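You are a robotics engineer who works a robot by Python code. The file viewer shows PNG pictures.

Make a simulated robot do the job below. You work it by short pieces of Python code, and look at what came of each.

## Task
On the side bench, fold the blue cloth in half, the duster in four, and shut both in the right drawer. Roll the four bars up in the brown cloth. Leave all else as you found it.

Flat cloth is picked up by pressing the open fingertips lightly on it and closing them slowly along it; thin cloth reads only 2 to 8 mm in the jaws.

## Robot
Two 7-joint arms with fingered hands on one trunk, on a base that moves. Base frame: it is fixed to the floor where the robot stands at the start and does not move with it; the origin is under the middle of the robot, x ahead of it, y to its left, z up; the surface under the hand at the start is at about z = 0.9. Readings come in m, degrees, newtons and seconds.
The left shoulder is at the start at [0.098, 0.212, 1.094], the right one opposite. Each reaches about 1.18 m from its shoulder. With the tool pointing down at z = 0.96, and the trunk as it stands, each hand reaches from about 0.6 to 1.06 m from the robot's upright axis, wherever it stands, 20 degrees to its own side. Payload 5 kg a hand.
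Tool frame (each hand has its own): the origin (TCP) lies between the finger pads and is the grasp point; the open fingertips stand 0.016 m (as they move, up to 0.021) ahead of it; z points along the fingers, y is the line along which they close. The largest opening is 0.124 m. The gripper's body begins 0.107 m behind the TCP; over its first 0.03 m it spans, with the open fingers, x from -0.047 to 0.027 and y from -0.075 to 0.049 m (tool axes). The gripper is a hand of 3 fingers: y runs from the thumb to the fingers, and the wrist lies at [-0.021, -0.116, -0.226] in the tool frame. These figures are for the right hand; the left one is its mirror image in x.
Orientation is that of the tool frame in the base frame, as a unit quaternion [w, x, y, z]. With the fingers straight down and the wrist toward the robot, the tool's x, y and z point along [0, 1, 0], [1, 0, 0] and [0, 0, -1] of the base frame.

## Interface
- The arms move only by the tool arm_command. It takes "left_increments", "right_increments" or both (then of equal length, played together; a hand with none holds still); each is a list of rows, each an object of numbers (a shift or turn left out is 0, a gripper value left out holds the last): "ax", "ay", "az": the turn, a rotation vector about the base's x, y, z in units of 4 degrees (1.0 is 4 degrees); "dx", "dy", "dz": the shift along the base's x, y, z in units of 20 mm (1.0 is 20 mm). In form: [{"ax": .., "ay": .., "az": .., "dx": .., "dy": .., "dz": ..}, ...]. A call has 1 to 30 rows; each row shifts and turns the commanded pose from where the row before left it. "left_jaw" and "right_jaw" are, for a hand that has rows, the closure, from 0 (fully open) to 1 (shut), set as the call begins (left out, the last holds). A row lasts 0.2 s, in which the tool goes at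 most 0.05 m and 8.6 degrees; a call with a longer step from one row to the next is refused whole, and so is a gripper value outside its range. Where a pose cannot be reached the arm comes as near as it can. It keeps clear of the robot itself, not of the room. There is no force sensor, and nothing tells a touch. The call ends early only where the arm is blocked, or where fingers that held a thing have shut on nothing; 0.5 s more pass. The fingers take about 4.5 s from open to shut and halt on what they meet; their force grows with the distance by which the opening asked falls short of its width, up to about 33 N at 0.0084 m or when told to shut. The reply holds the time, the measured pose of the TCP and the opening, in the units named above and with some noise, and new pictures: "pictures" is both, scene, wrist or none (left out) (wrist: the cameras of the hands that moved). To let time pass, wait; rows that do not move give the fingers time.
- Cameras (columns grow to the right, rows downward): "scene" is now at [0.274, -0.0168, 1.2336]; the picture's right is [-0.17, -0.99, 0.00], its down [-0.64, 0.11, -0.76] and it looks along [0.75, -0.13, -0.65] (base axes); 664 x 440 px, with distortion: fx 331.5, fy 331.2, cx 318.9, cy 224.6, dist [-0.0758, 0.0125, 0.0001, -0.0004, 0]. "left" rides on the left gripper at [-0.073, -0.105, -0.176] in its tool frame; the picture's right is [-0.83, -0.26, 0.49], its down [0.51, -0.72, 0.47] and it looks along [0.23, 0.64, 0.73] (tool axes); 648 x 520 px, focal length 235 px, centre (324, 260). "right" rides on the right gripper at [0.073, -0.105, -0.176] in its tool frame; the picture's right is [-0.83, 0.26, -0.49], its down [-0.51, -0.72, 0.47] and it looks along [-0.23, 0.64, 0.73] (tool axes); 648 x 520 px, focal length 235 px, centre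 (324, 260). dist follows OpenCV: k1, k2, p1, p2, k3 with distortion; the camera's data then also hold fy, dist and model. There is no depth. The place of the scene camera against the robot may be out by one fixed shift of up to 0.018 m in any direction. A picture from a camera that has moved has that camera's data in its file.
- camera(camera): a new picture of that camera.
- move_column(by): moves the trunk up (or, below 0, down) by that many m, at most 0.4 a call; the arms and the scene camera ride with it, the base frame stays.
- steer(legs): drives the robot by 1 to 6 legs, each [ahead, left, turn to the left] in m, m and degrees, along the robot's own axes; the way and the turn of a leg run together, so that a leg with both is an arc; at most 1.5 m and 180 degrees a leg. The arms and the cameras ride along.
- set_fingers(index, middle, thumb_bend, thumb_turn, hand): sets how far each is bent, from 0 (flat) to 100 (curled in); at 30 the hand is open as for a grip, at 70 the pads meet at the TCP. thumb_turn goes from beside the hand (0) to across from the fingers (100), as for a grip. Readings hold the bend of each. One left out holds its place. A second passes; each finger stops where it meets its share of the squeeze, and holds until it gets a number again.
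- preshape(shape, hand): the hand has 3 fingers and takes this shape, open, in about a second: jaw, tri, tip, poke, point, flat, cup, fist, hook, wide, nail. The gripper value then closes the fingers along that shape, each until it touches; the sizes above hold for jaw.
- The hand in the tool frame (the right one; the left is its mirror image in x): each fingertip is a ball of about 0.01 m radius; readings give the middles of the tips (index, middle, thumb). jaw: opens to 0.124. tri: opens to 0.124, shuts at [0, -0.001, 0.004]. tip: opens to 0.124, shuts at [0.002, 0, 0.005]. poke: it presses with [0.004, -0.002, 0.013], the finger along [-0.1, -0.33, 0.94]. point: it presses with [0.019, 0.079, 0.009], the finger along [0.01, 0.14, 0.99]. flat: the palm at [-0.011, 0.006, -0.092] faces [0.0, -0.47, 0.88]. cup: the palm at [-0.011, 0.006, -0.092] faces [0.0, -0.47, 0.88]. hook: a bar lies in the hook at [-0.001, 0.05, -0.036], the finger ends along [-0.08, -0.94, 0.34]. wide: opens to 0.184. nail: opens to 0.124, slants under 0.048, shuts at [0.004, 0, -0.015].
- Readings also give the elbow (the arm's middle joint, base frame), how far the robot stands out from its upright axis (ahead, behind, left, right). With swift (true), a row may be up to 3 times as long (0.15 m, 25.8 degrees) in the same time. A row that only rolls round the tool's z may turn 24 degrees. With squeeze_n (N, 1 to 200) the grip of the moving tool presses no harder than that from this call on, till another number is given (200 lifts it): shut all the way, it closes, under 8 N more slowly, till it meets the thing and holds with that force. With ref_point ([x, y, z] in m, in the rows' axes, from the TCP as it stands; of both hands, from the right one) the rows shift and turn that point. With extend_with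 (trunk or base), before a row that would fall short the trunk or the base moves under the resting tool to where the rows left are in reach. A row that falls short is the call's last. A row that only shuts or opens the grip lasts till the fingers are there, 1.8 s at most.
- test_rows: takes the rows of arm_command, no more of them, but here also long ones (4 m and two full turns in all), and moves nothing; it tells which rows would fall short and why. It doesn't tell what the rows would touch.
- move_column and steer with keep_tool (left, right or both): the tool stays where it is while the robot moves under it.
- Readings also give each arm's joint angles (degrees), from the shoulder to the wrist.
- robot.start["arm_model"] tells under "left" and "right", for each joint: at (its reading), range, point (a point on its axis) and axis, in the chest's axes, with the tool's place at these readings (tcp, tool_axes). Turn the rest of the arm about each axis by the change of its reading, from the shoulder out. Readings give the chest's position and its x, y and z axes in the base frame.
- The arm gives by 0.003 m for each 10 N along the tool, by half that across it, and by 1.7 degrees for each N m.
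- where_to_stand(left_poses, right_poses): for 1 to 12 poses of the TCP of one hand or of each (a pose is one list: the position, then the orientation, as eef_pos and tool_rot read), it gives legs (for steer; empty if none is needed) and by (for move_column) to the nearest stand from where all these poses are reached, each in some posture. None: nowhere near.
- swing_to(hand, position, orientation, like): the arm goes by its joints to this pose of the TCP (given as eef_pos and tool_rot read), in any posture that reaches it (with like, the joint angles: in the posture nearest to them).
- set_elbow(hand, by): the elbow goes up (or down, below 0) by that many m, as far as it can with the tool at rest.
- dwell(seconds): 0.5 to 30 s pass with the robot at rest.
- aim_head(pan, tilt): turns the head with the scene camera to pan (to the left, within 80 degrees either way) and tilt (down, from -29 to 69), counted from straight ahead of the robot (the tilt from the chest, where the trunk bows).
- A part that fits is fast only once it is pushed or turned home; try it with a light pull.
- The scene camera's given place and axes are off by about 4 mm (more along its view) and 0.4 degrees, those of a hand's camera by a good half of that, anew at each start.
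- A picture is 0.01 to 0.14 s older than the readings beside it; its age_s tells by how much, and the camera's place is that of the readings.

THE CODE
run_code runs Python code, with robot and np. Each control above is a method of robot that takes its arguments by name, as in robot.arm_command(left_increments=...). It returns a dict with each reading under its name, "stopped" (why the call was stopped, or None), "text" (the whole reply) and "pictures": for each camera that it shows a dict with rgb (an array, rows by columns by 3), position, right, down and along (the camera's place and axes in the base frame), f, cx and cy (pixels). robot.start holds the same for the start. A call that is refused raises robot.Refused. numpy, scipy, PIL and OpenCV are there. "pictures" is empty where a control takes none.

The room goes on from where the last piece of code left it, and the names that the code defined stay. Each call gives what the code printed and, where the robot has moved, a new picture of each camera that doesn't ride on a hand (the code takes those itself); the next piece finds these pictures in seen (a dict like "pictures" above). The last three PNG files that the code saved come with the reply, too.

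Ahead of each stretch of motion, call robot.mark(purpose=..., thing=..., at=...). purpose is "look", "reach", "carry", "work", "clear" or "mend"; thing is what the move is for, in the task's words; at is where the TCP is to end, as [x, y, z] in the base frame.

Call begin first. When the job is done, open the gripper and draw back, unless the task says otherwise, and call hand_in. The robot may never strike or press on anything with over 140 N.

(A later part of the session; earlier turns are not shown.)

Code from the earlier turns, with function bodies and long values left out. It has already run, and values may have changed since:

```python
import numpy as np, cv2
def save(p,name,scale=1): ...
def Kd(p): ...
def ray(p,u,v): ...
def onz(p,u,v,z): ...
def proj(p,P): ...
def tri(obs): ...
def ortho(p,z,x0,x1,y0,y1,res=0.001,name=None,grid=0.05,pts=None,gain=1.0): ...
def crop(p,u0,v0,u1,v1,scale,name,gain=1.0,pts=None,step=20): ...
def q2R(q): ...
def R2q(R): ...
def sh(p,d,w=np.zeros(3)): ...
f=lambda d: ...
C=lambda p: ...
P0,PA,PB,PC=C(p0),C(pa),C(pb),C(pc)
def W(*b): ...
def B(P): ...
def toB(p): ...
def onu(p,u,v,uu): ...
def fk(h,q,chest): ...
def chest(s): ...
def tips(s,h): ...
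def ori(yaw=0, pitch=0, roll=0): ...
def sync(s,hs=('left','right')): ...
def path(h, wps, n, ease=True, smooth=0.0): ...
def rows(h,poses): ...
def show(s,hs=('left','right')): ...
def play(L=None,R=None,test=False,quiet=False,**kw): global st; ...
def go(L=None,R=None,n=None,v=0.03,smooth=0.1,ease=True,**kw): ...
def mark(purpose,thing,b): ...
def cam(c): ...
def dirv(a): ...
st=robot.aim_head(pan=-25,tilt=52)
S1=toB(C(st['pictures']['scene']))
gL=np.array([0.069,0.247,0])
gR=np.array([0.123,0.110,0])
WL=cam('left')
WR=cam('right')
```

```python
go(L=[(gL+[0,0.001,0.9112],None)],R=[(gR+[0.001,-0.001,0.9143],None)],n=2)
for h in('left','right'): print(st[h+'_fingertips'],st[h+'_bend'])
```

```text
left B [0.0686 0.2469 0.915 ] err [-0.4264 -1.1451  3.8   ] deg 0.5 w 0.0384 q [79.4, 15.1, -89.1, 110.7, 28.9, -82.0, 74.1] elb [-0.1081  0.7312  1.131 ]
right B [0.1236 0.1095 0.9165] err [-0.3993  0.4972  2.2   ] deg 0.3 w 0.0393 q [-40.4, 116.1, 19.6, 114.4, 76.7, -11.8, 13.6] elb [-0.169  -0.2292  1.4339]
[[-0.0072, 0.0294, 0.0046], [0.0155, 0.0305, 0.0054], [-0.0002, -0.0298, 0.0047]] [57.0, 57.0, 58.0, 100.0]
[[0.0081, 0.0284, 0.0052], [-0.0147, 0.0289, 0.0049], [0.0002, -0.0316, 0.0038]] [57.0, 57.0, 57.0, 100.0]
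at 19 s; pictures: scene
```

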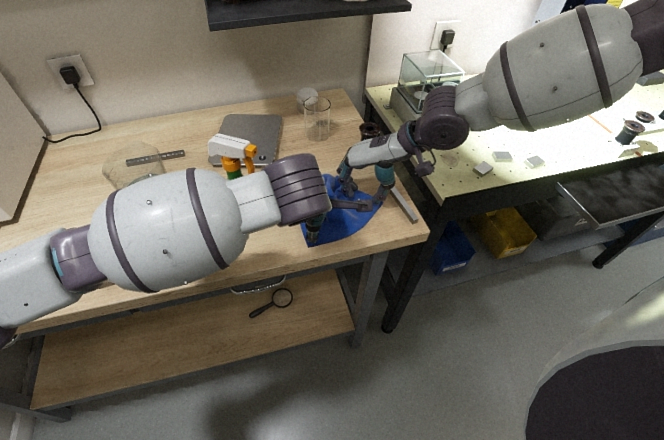

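```python
mark('work','blue cloth',gL+[0,0,0.913])
go(L=[(gL+[0,0.001,0.9128],None)],R=[(gR+[0.001,-0.001,0.9143],None)],n=9,left_jaw=1,right_jaw=1)
for h in('left','right'): print(st[h+'_fingertips'],st[h+'_bend'])
WL=cam('left');WR=cam('right')
crop(WL,250,150,520,420,3.5,'a.png',1.2);crop(WR,130,150,400,420,3.5,'b.png',1.5)
```

```text
left B [0.0691 0.2478 0.9155] err [ 0.1307 -0.2397  2.7   ] deg 0.5 w 0.0 q [79.6, 14.9, -89.2, 110.7, 28.9, -82.5, 73.9] elb [-0.1068  0.7302  1.131 ]
right B [0.1232 0.1099 0.9162] err [-0.7783  0.9403  1.9   ] deg 0.4 w 0.0 q [-40.2, 116.3, 19.4, 114.5, 77.1, -11.9, 13.4] elb [-0.1684 -0.2283  1.4351]
[[-0.0089, 0.0063, 0.0059], [0.0146, 0.0032, 0.0041], [-0.0014, -0.0133, 0.0051]] [69.0, 71.0, 70.0, 100.0]
[[0.0088, 0.0043, 0.0053], [-0.0161, 0.0019, 0.0027], [0.0004, -0.0139, 0.0049]] [70.0, 72.0, 70.0, 100.0]
at 23 s; pictures: scene, a.png, b.png
```

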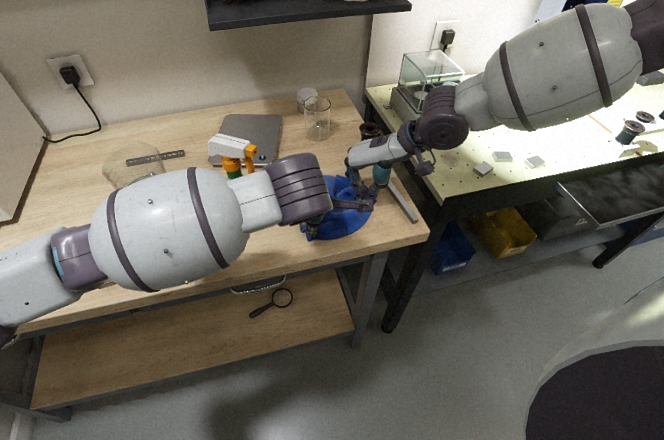

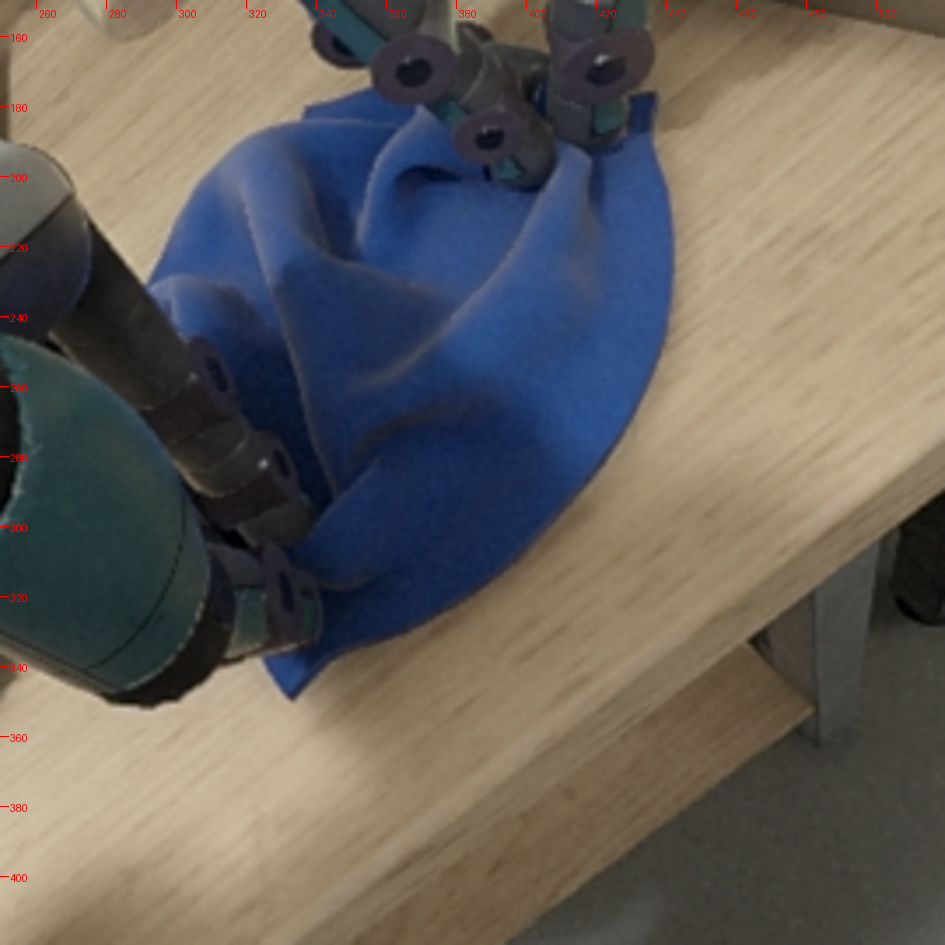

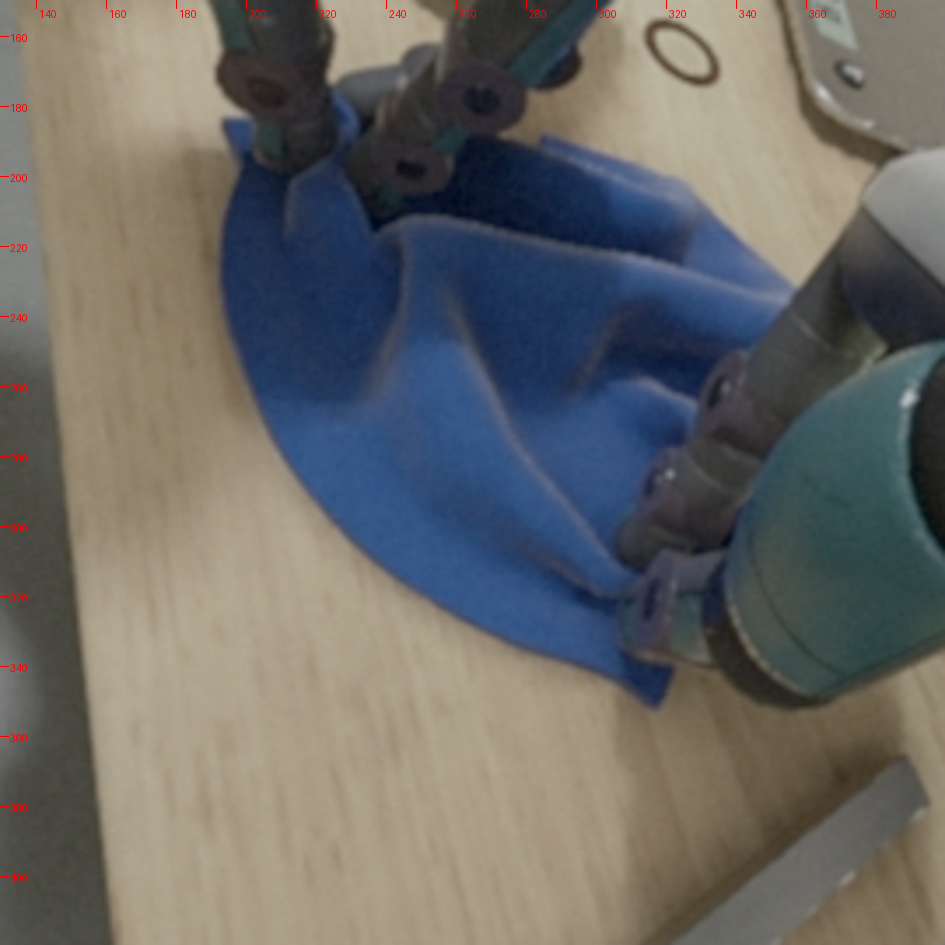

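```python
Lw=[((0.06,0.247,0.96),None),((0.01,0.247,1.13),ori(-15))];Rw=[((0.105,0.095,0.96),ori(40)),((0.01,0.075,1.13),ori(15))]
r=go(L=Lw,R=Rw,n=14,test=True)
if 'every row' in r['text']:
    mark('work','blue cloth',(0.01,0.247,1.13))
    go(L=Lw,R=Rw,n=14)
    WL=cam('left');WR=cam('right');save(WL,'a.png',1.5);save(WR,'b.png',1.5)
```

```text
every row is in reach
left fingertips at the last pose, as now bent (base frame): [[0.497, -0.208, 1.125], [0.504, -0.184, 1.127], [0.482, -0.192, 1.126]]
right fingertips at the last pose, as now bent (base frame): [[0.469, -0.356, 1.125], [0.47, -0.381, 1.127], [0.452, -0.367, 1.125]]
left B [0.01   0.2468 1.1301] err [-0.0347 -0.1997  0.1   ] deg 0.5 w 0.0 q [91.6, 12.8, -75.5, 123.7, 47.3, -100.0, 75.2] elb [-0.0661  0.721   1.2312]
right B [0.0095 0.0753 1.1301] err [-0.5045  0.3308  0.1   ] deg 0.5 w 0.0 q [-12.4, 78.6, 36.2, 142.2, 66.0, -73.8, 41.1] elb [-0.37   -0.3129  1.26  ]
at 26 s; pictures: scene, a.png, b.png
```

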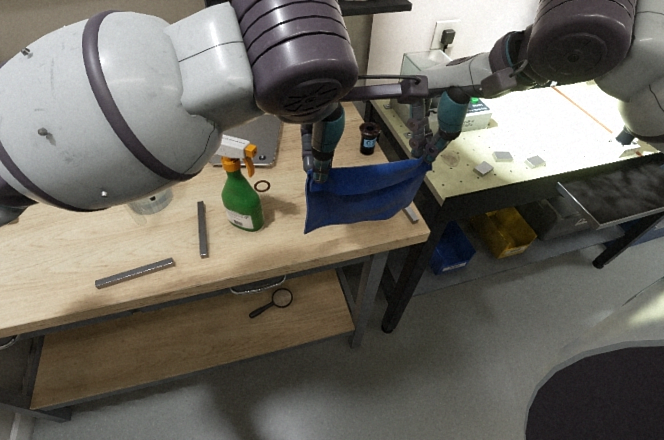

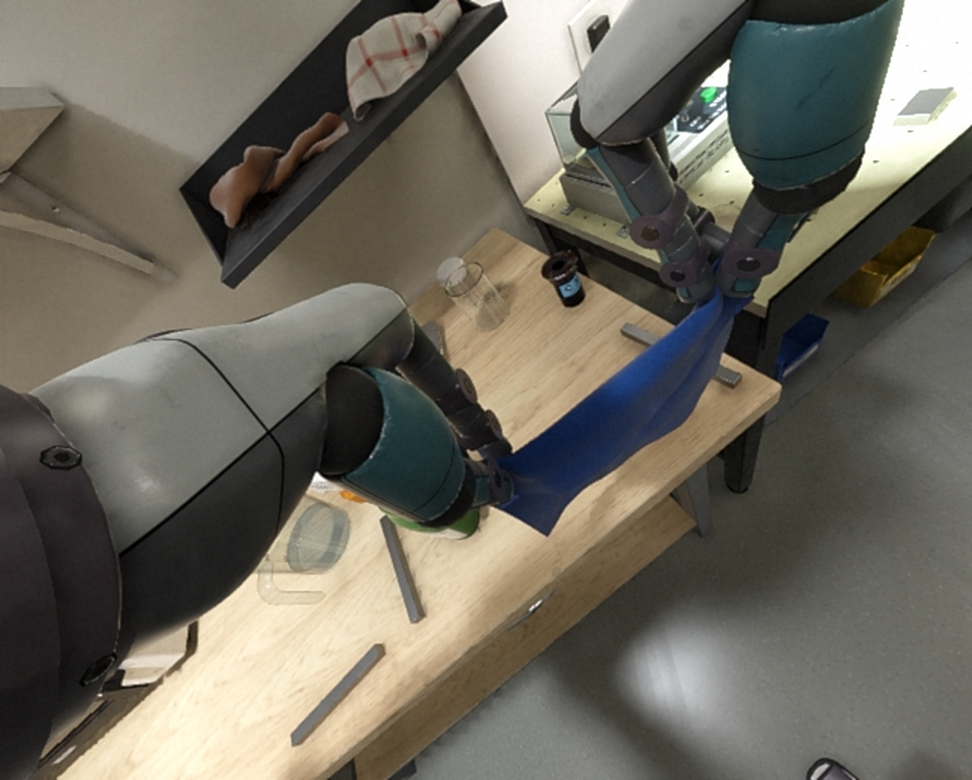

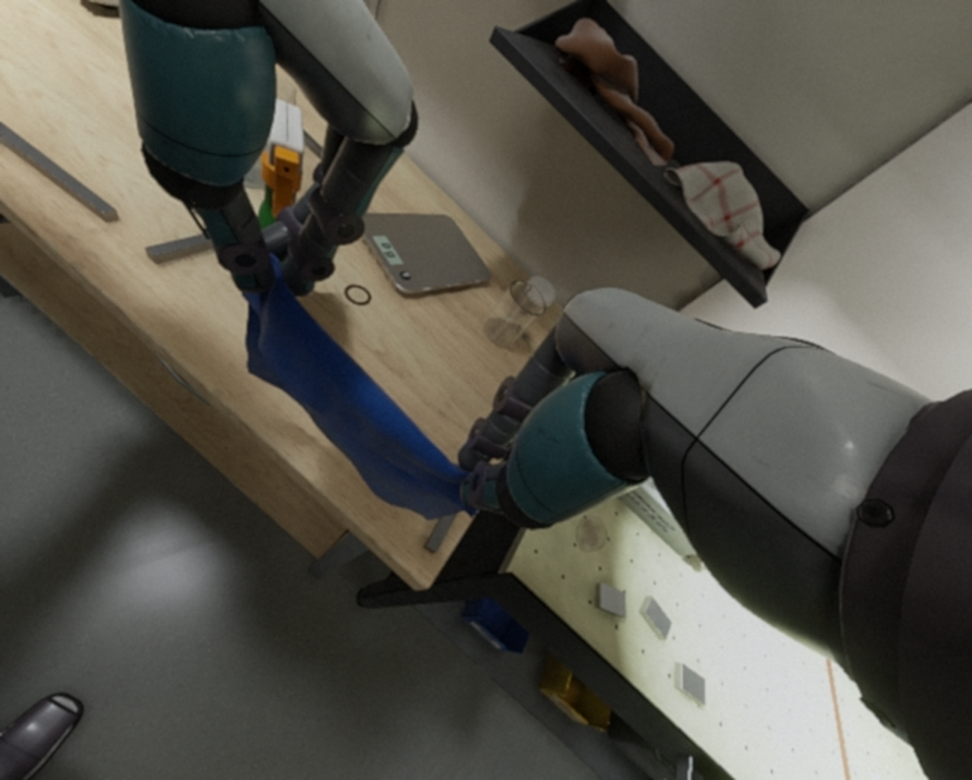

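```python
S=cam('scene')
crop(S,280,130,460,260,7,'a.png',1.6,None,10)
crop(WL,310,160,520,370,5,'b.png',1.6,None,10)
crop(WR,140,150,350,360,5,'c.png',2,None,10)
```

```text
at 29 s; pictures: a.png, b.png, c.png
```

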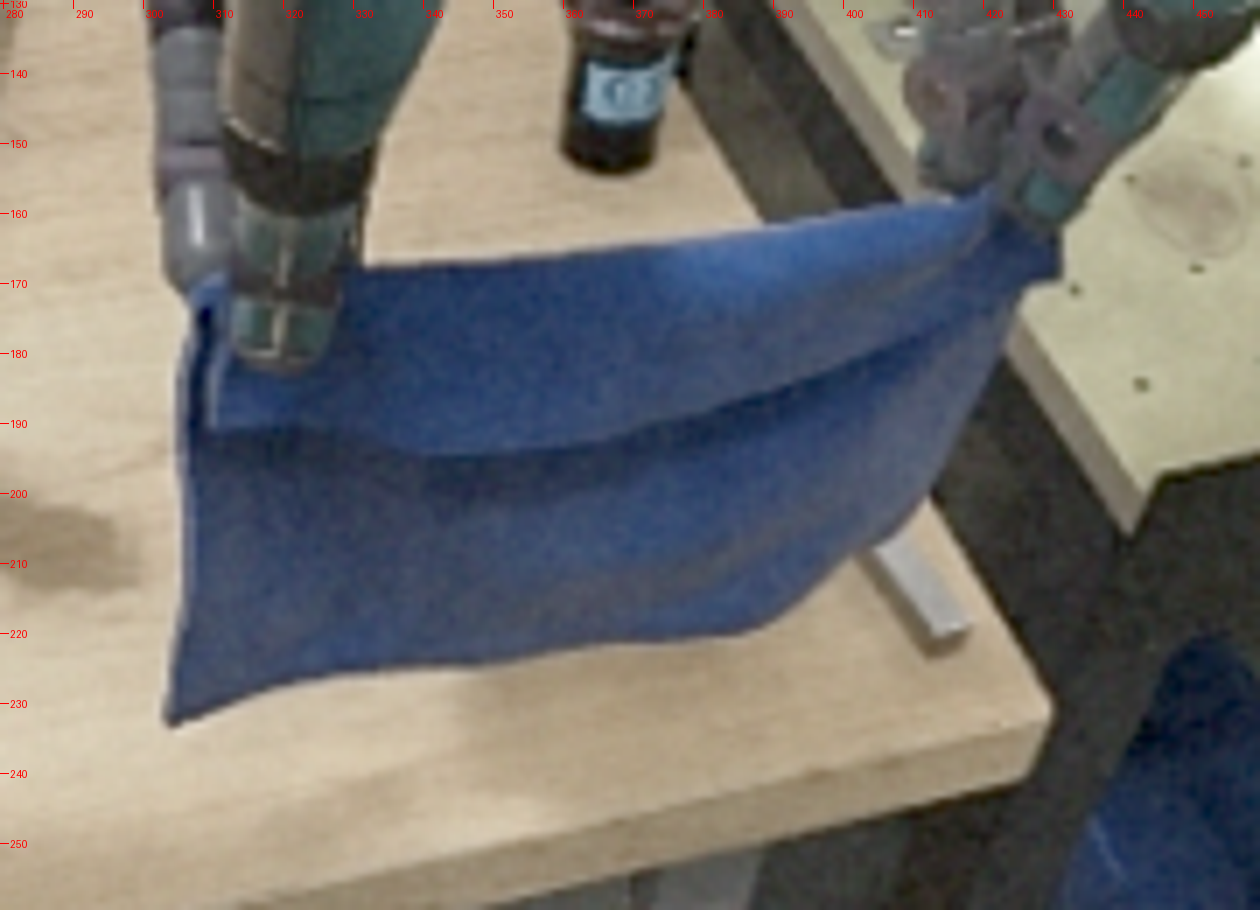

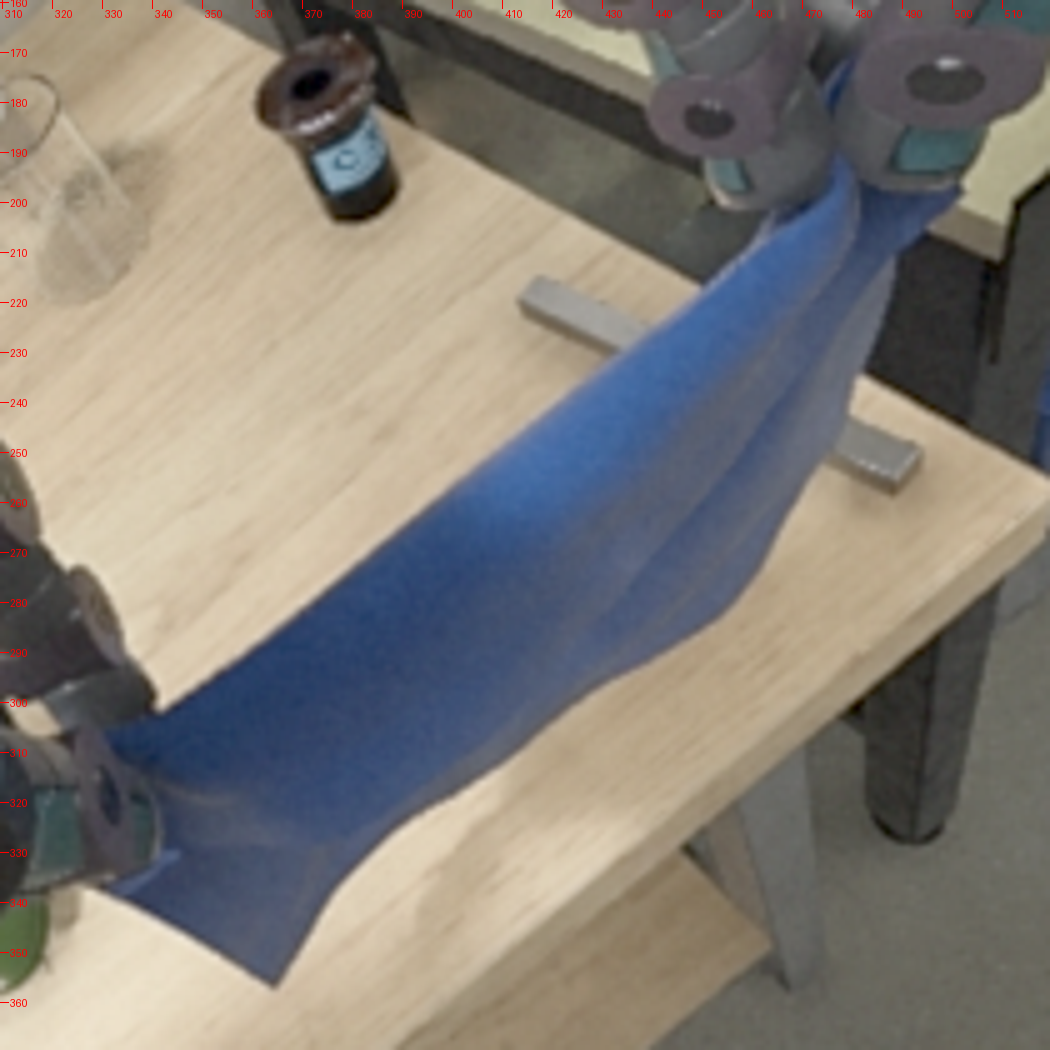

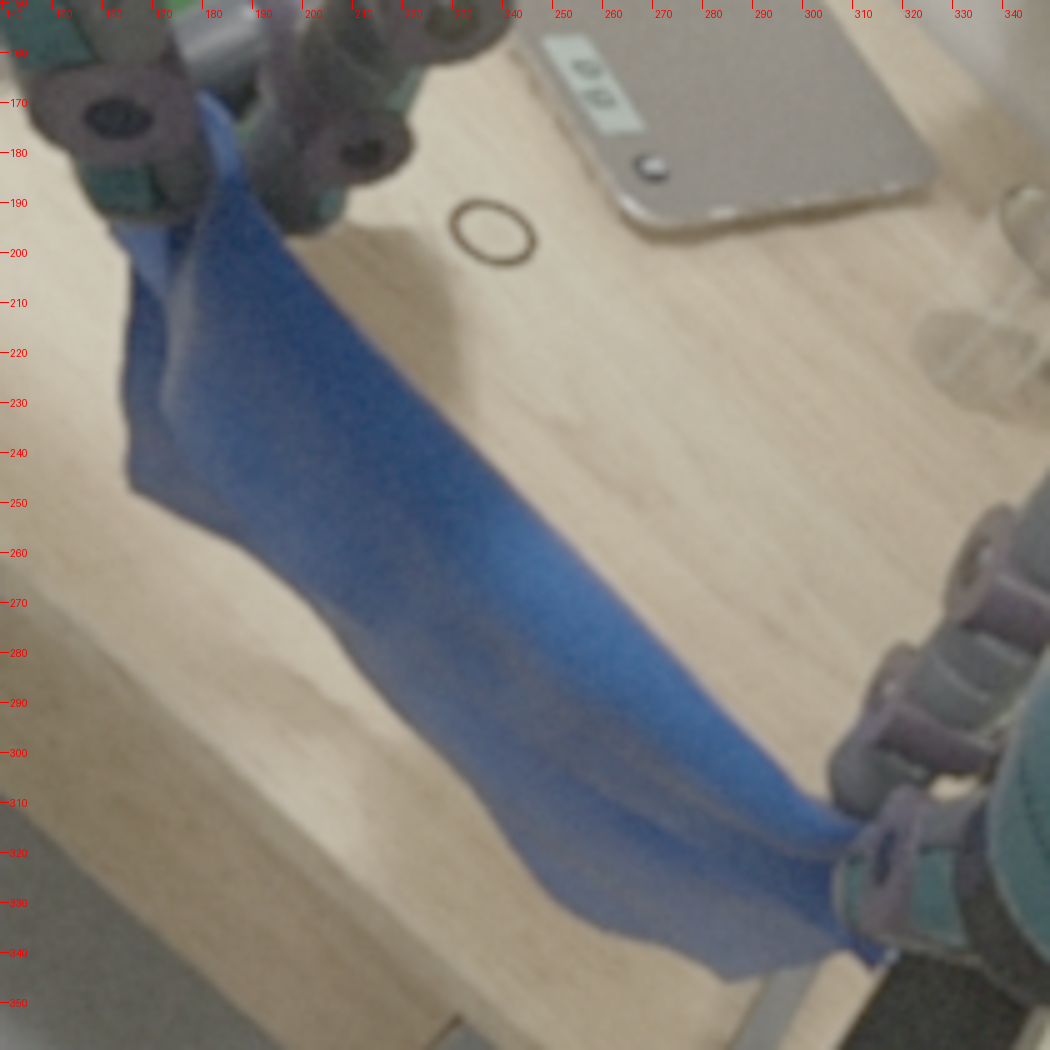

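```python
print('BL',tri([(S,303.3,233),(WL,364.7,357.3),(WR,165.3,247.5)]))
print('BR',tri([(S,407,206),(WR,286,345.5)]))
print('TLflap',tri([(S,309,191),(WL,331,338)]),'TRflap',tri([(S,431,169),(WL,502,198)]))
print(B(tips(st,'left')),B(tips(st,'right')))
print(proj(S,B(tips(st,'left'))),proj(S,B(tips(st,'right'))))
print('edge',onz(S,429.5,230,0.9),onz(S,300,256,0.9), onz(WL,470,335.5,0.9),onz(WR,160,289,0.9))
```

```text
BL (array([0.0145, 0.2757, 0.9656]), [0.0019, 0.004, 0.0025])
BR (array([0.032 , 0.0552, 0.9571]), [0.0015, 0.0015])
TLflap (array([0.0034, 0.2664, 1.0892]), [0.0001, 0.0001]) TRflap (array([-0.0106,  0.0645,  1.1008]), [0.002, 0.002])
[[ 0.0138  0.2366  1.1242]
 [ 0.0167  0.2601  1.126 ]
 [-0.0033  0.2488  1.1251]] [[ 0.0095  0.0855  1.1259]
 [ 0.0169  0.0608  1.1269]
 [-0.0018  0.0705  1.1252]]
[[326.0111 166.2748]
 [310.3467 166.8846]
 [321.2482 174.9296]] [[418.5809 150.6251]
 [430.5058 144.8358]
 [430.2351 153.9981]]
edge [0.0004 0.0048 0.9   ] [0.01   0.2874 0.9   ] [-0.0409  0.142   0.9   ] [-0.0104  0.2529  0.9   ]
at 29 s; pictures: none, as the robot has not moved
```

```python
Lw=[((0.005,0.247,1.082),ori(-14,3)),((0.05,0.247,1.048),ori(-12,10)),((0.135,0.247,0.972),ori(-10,20))]
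Rw=[((0.0,0.075,1.082),ori(16,3)),((0.05,0.075,1.048),ori(17,10)),((0.135,0.075,0.972),ori(18,20))]
r=go(L=Lw,R=Rw,n=16,smooth=0.05,test=True)
if 'every row' in r['text']:
    mark('work','blue cloth',(0.135,0.247,0.972))
    go(L=Lw,R=Rw,n=16,smooth=0.05)
    WL=cam('left');WR=cam('right');save(WL,'a.png',1.5);save(WR,'b.png',1.5)
```

```text
every row is in reach
left fingertips at the last pose, as now bent (base frame): [[0.622, -0.229, 0.969], [0.627, -0.205, 0.97], [0.607, -0.215, 0.963]]
right fingertips at the last pose, as now bent (base frame): [[0.592, -0.376, 0.969], [0.595, -0.402, 0.971], [0.579, -0.389, 0.963]]
left B [0.1345 0.246  0.9724] err [-0.4677 -0.9796  0.4   ] deg 0.1 w 0.0 q [81.9, 15.8, -91.3, 112.1, 10.0, -79.6, 81.5] elb [-0.1025  0.7391  1.1489]
right B [0.1344 0.0756 0.9727] err [-0.6109  0.6202  0.7   ] deg 0.2 w 0.0 q [0.9, 68.2, -0.5, 127.2, 30.0, -41.6, 41.1] elb [-0.376  -0.2845  1.158 ]
at 33 s; pictures: scene, a.png, b.png
```

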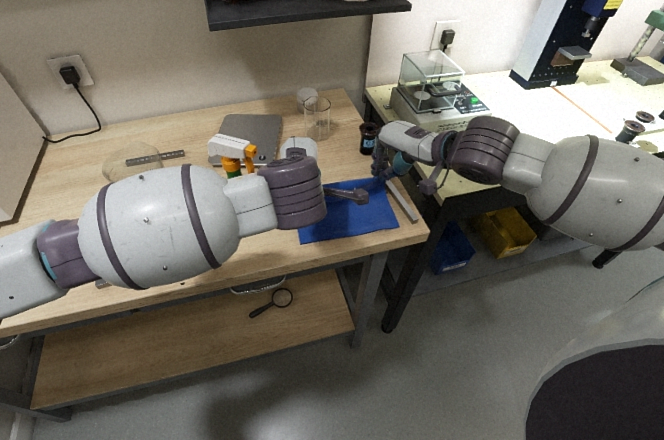

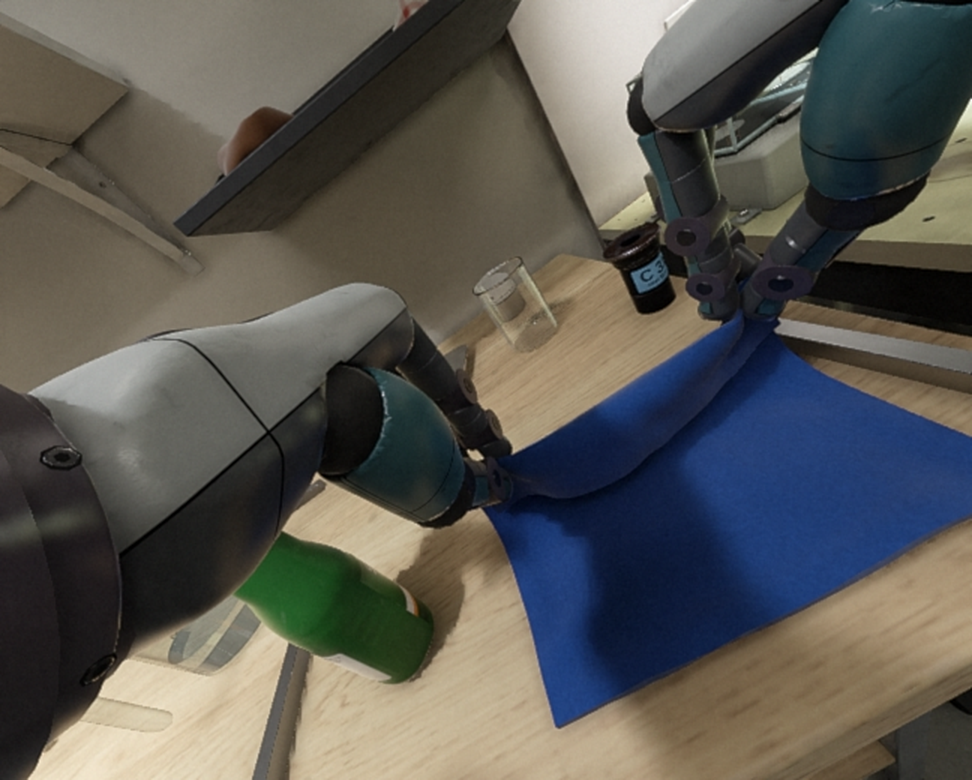

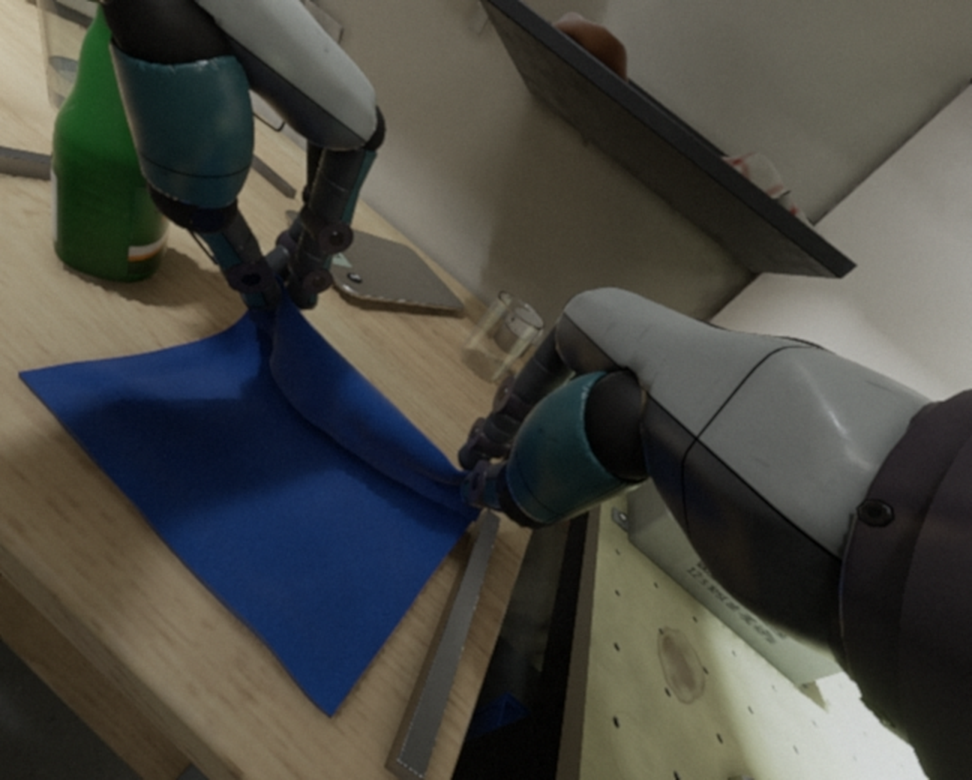

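```python
S=cam('scene')
print('BL',tri([(WL,557/1.5,727/1.5),(WR,19/1.5,373/1.5)]),onz(WL,557/1.5,727/1.5,0.9),onz(S,300,243.5,0.902))
print('BR',onz(WR,331/1.5,716/1.5,0.902),onz(S,399,226,0.902))
ortho(WR,0.902,-0.05,0.25,-0.02,0.42,0.0005,'a.png',gain=1.6)
ortho(WL,0.900,-0.05,0.25,-0.02,0.42,0.0005,'b.png',gain=1.3)
```

```text
BL (array([0.0366, 0.2792, 0.905 ]), [0.0024, 0.0024]) [0.0358 0.281  0.9   ] [0.0382 0.2805 0.902 ]
BR [0.0251 0.0645 0.902 ] [0.0264 0.0648 0.902 ]
at 33 s; pictures: a.png, b.png
```

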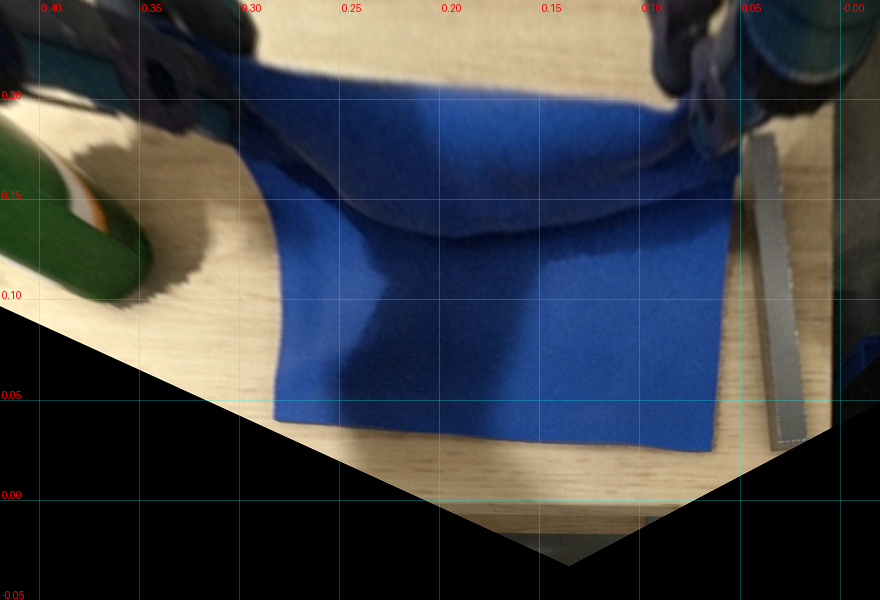

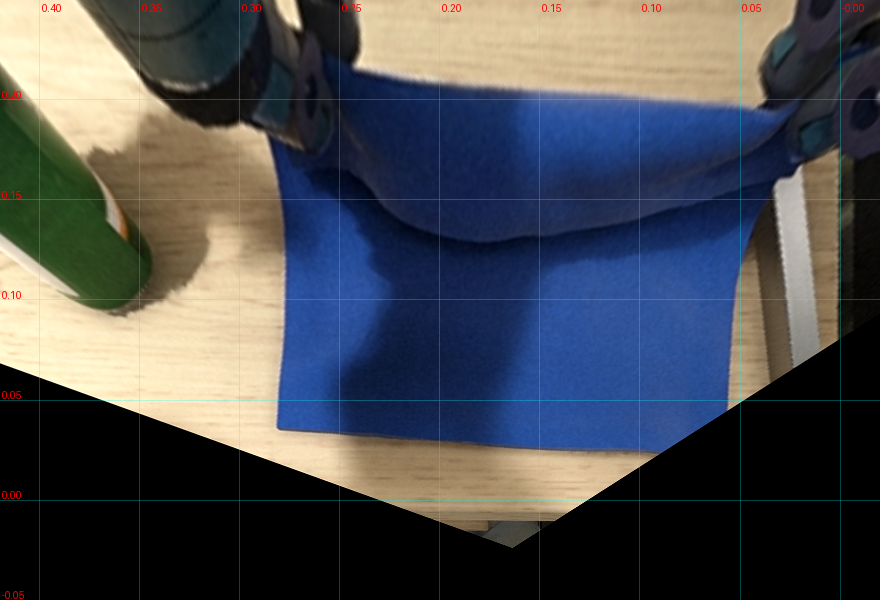

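```python
Lw=[((0.105,0.254,0.966),ori(-13,5)),((0.079,0.257,0.947),ori(-14,-8)),((0.094,0.257,0.923),ori(-14,-8))]
Rw=[((0.098,0.080,0.966),ori(13,5)),((0.068,0.083,0.947),ori(11,-8)),((0.083,0.083,0.923),ori(11,-8))]
r=go(L=Lw,R=Rw,n=14,smooth=0.03,test=True)
if 'every row' in r['text']:
    mark('work','blue cloth',(0.094,0.257,0.923))
    go(L=Lw,R=Rw,n=14,smooth=0.03)
    WL=cam('left');WR=cam('right');crop(WL,250,130,600,450,3,'a.png',1.5);crop(WR,50,130,400,450,3,'b.png',1.9)
```

```text
every row is in reach
left fingertips at the last pose, as now bent (base frame): [[0.581, -0.213, 0.917], [0.587, -0.188, 0.919], [0.567, -0.197, 0.921]]
right fingertips at the last pose, as now bent (base frame): [[0.541, -0.36, 0.918], [0.542, -0.386, 0.92], [0.526, -0.371, 0.92]]
left B [0.0935 0.2559 0.9239] err [-0.4892 -1.0683  0.9   ] deg 0.4 w 0.0 q [83.4, 14.0, -87.7, 104.5, 41.3, -80.8, 68.0] elb [-0.092   0.7248  1.1599]
right B [0.0829 0.0835 0.9239] err [-0.1333  0.4549  0.9   ] deg 0.3 w 0.0 q [22.0, 66.1, -17.7, 124.9, 46.6, -72.1, 39.2] elb [-0.3116 -0.2625  1.14  ]
at 36 s; pictures: scene, a.png, b.png
```

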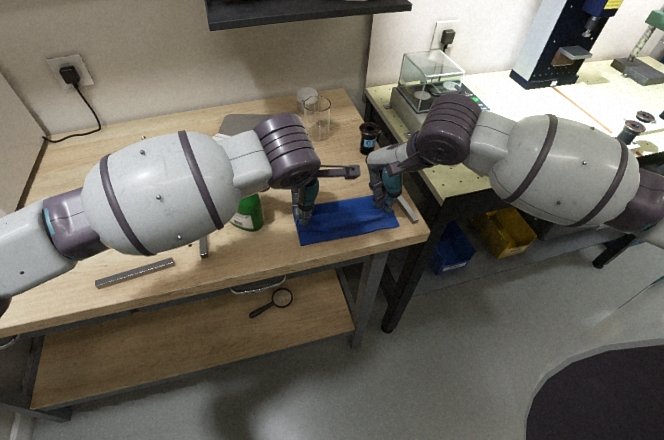

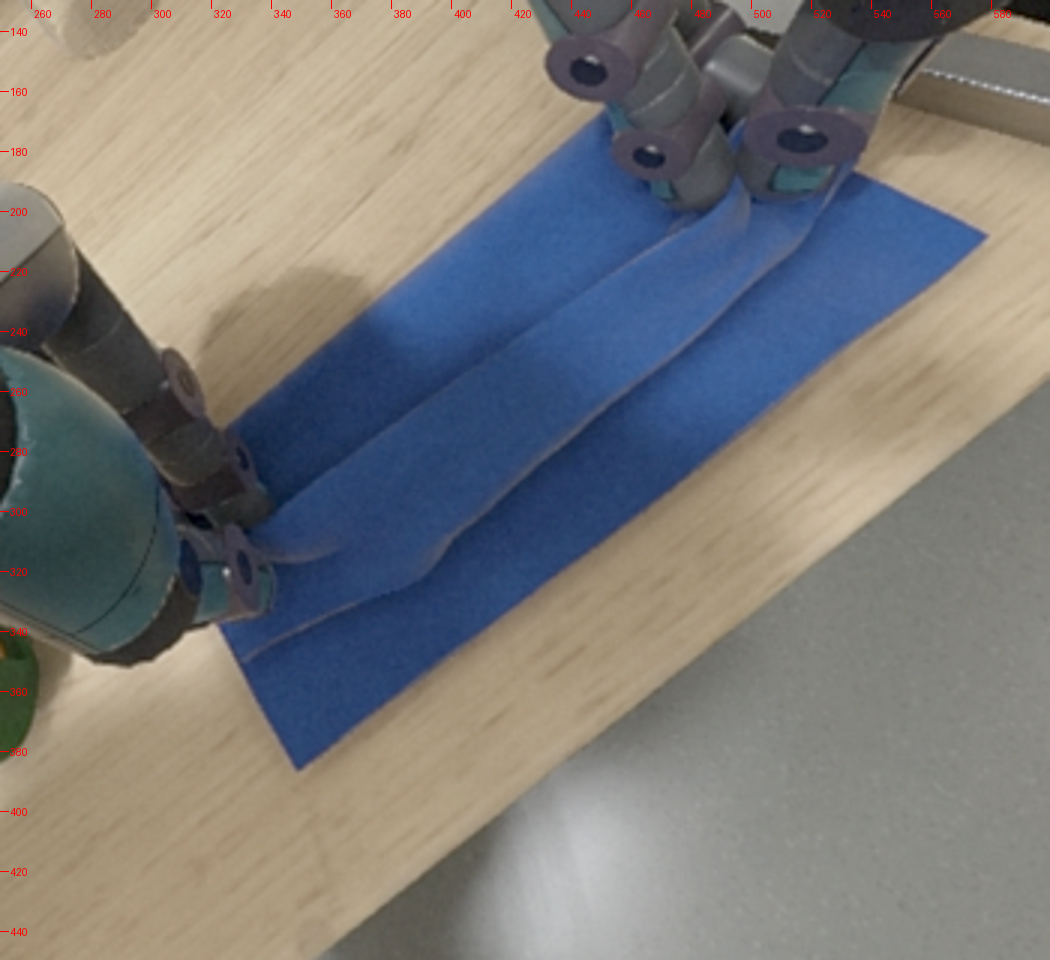

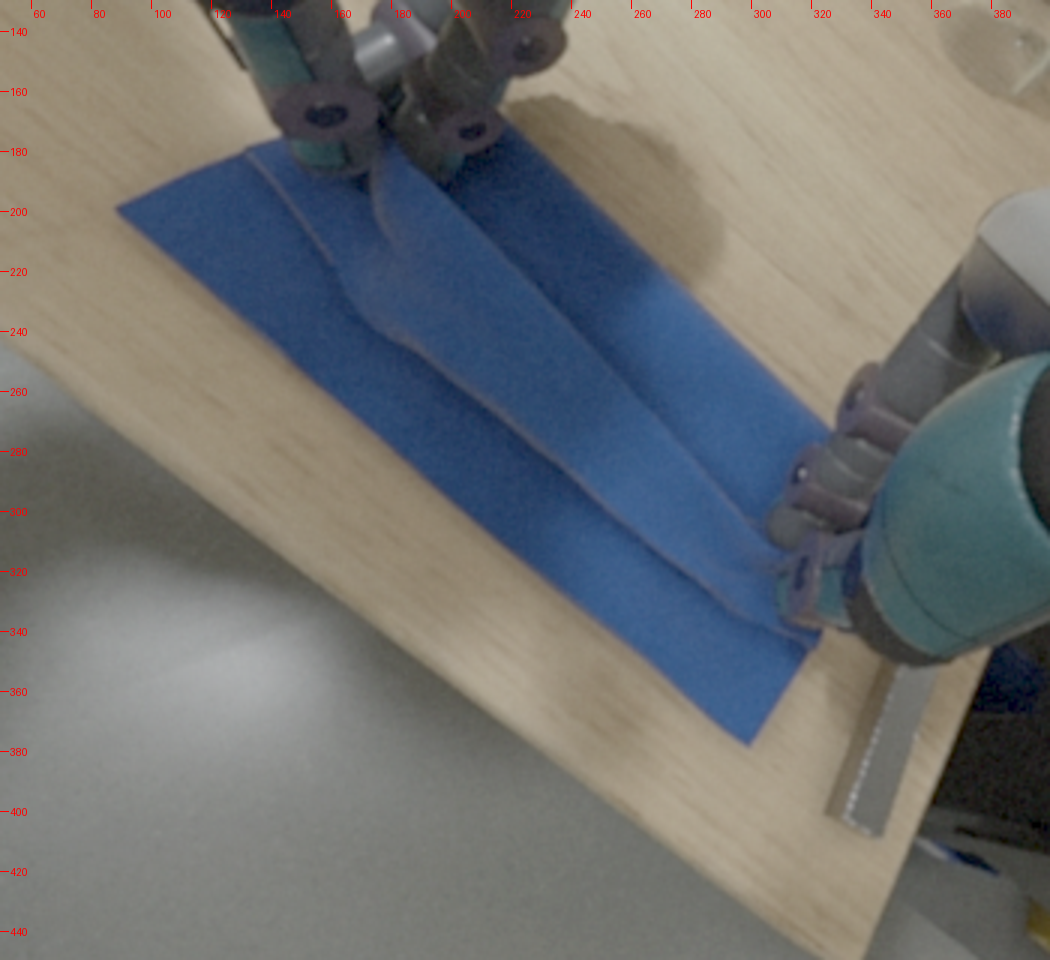

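```python
ortho(WR,0.904,-0.02,0.2,0.0,0.34,0.0003,'a.png',gain=1.7,grid=0.02)
ortho(WL,0.903,-0.02,0.2,0.0,0.34,0.0003,'b.png',gain=1.3,grid=0.02)
```

```text
at 36 s; pictures: a.png, b.png
```

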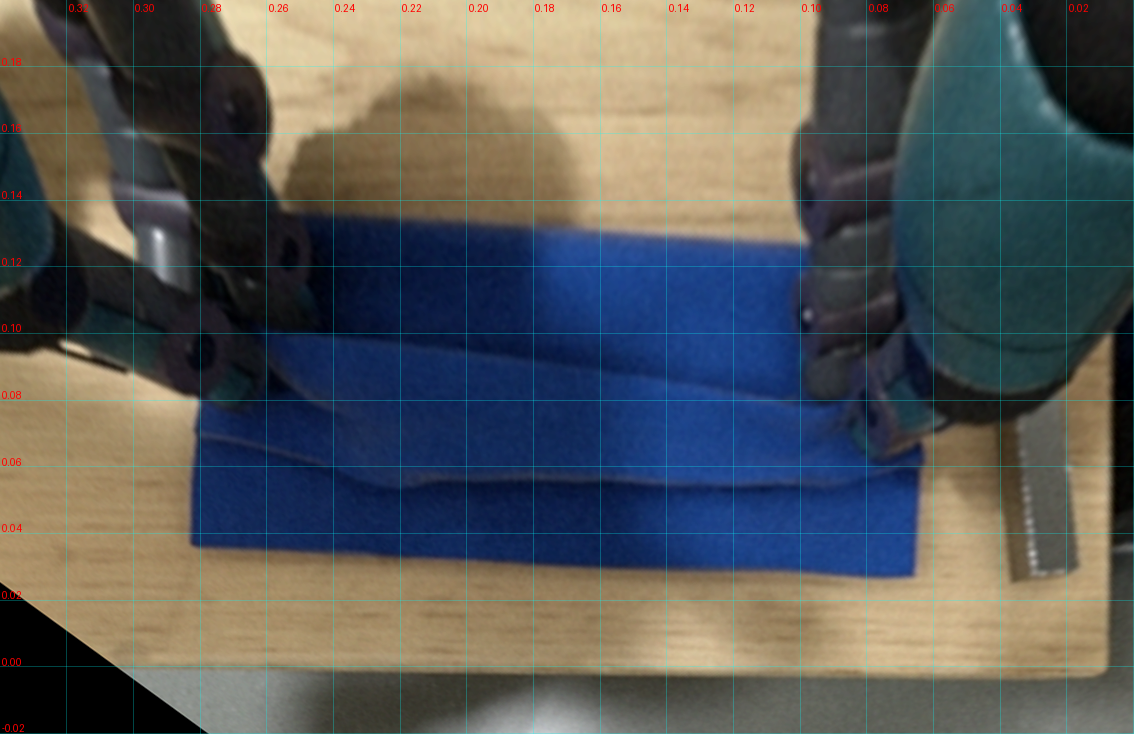

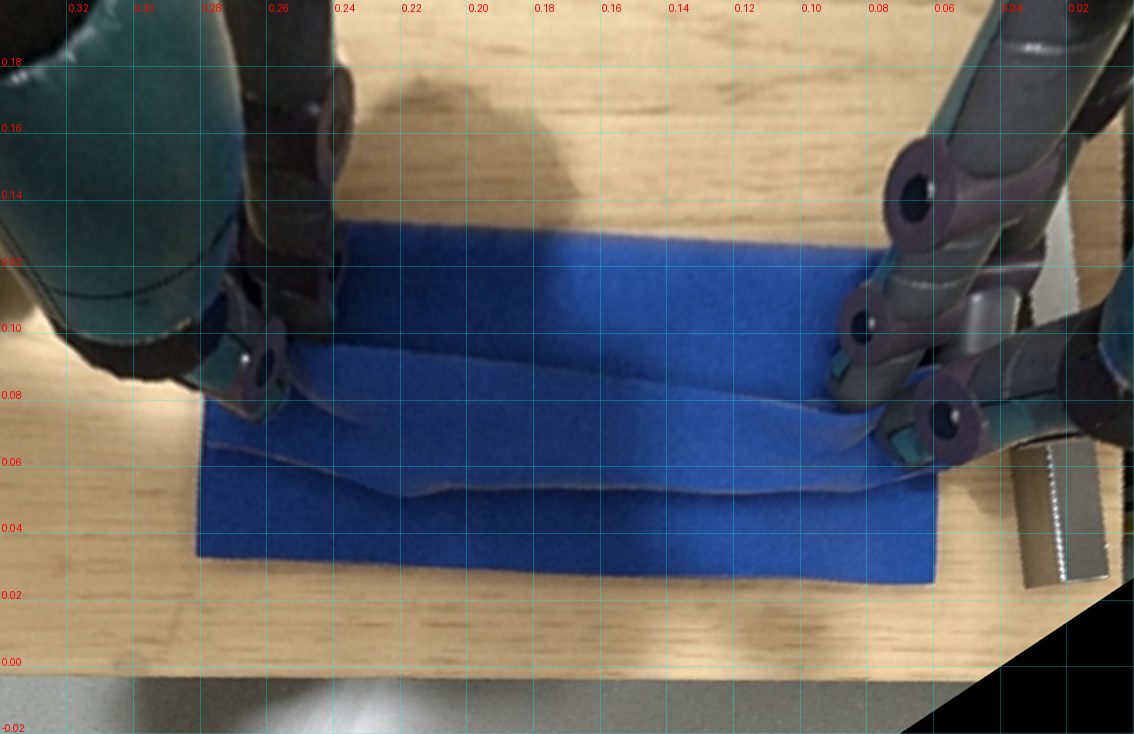

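```python
mark('clear','blue cloth',(0.07,0.257,1.0))
go(L=[((0.081,0.259,0.9235),None)],R=[((0.070,0.082,0.9235),None)],n=7,left_jaw=0.68,right_jaw=0.68,ease=False,quiet=True)
go(L=[((0.06,0.259,1.0),ori(-14,0))],R=[((0.06,0.08,1.0),ori(11,0))],n=5)
WL=cam('left');WR=cam('right');ortho(WR,0.904,-0.02,0.2,0.0,0.34,0.0003,'a.png',gain=1.7,grid=0.02)
ortho(WL,0.903,-0.02,0.2,0.0,0.34,0.0003,'b.png',gain=1.3,grid=0.02)
```

```text
left B [0.0595 0.2581 1.001 ] err [-0.5243 -0.9024  1.    ] deg 0.4 w 0.0412 q [86.5, 16.2, -86.2, 116.5, 37.1, -86.8, 74.2] elb [-0.0892  0.7445  1.1859]
right B [0.0592 0.0805 1.0003] err [-0.7678  0.48    0.3   ] deg 0.3 w 0.04 q [10.0, 77.6, -5.3, 134.6, 46.6, -64.5, 48.9] elb [-0.3377 -0.3003  1.2292]
at 39 s; pictures: scene, a.png, b.png
```

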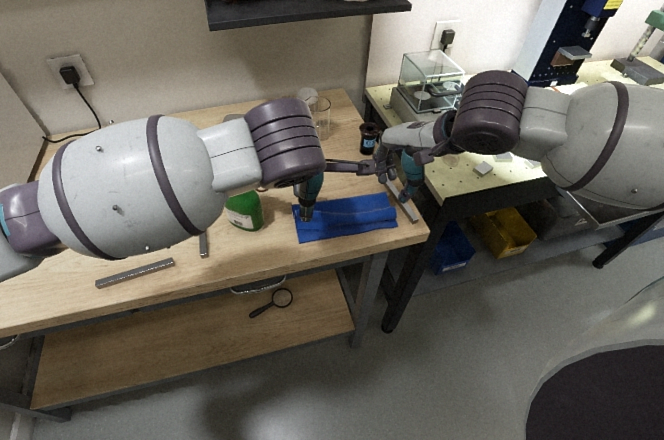

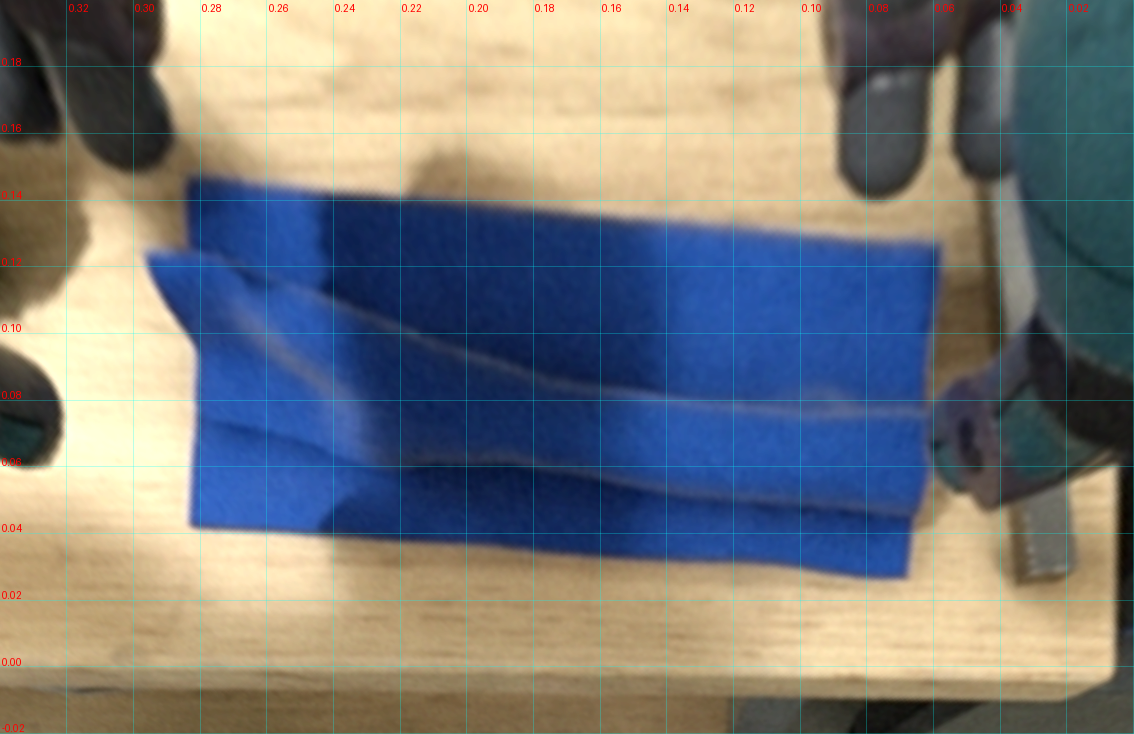

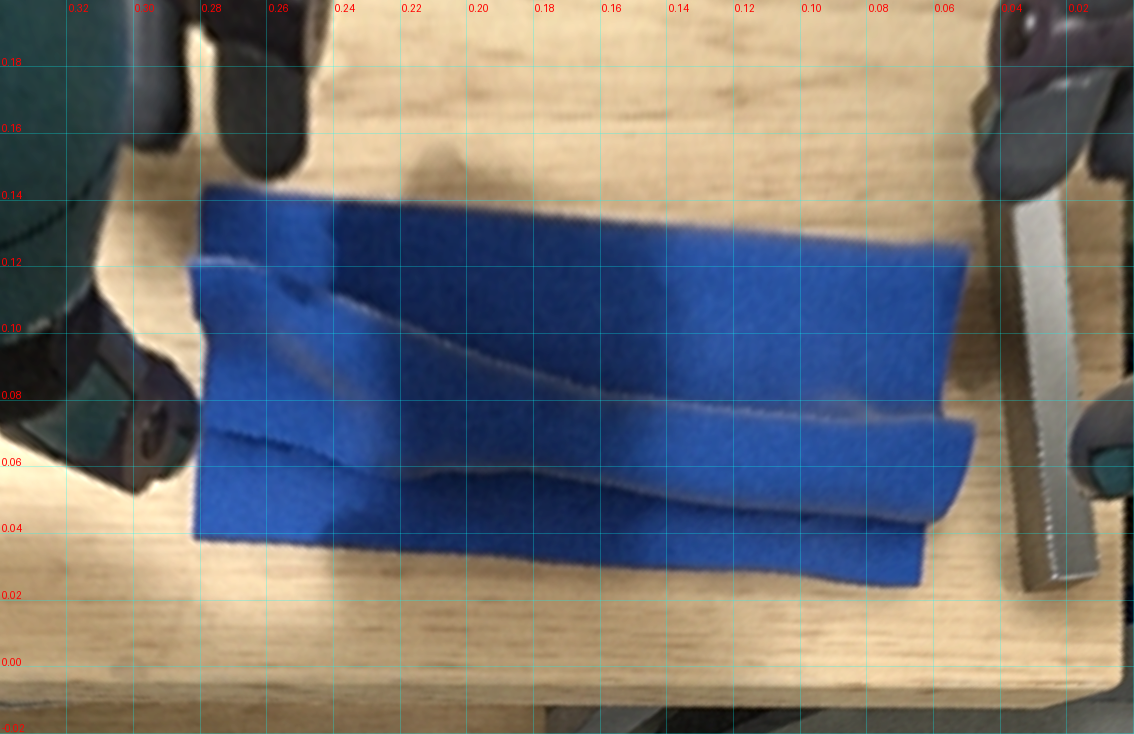

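```python
def tro(*a): return tri([(p,*proj(p,np.array(P))) for p,P in a])
print('ridge L',tro((WR,(0.124,0.296,0.904)),(WL,(0.122,0.283,0.903))))
print('ridge R',tro((WR,(0.077,0.058,0.904)),(WL,(0.073,0.048,0.903))))
print('fold L',tro((WR,(0.147,0.284,0.904)),(WL,(0.144,0.279,0.903))))
print('fold R',tro((WR,(0.127,0.058,0.904)),(WL,(0.126,0.050,0.903))))
print('corner L',tro((WR,(0.042,0.283,0.904)),(WL,(0.038,0.282,0.903))))
print('corner R',tro((WR,(0.027,0.068,0.904)),(WL,(0.0245,0.0645,0.903))))
print('flap R',tro((WR,(0.045,0.066,0.904)),(WL,(0.043,0.061,0.903))))
crop(WL,310,210,520,420,5,'a.png',1.5,None,10);crop(WR,130,210,340,420,5,'b.png',1.9,None,10)
```

```text
ridge L (array([0.0981, 0.2733, 0.9411]), [0.0011, 0.0011])
ridge R (array([0.0595, 0.0667, 0.9353]), [0.0019, 0.0019])
fold L (array([0.1343, 0.2754, 0.9185]), [0.0015, 0.0015])
fold R (array([0.1098, 0.0647, 0.9283]), [0.0007, 0.0007])
corner L (array([0.0389, 0.2812, 0.9065]), [0.0021, 0.0021])
corner R (array([0.0223, 0.0706, 0.9148]), [0.0014, 0.0014])
flap R (array([0.0381, 0.0698, 0.9194]), [0.0011, 0.0011])
at 39 s; pictures: a.png, b.png
```

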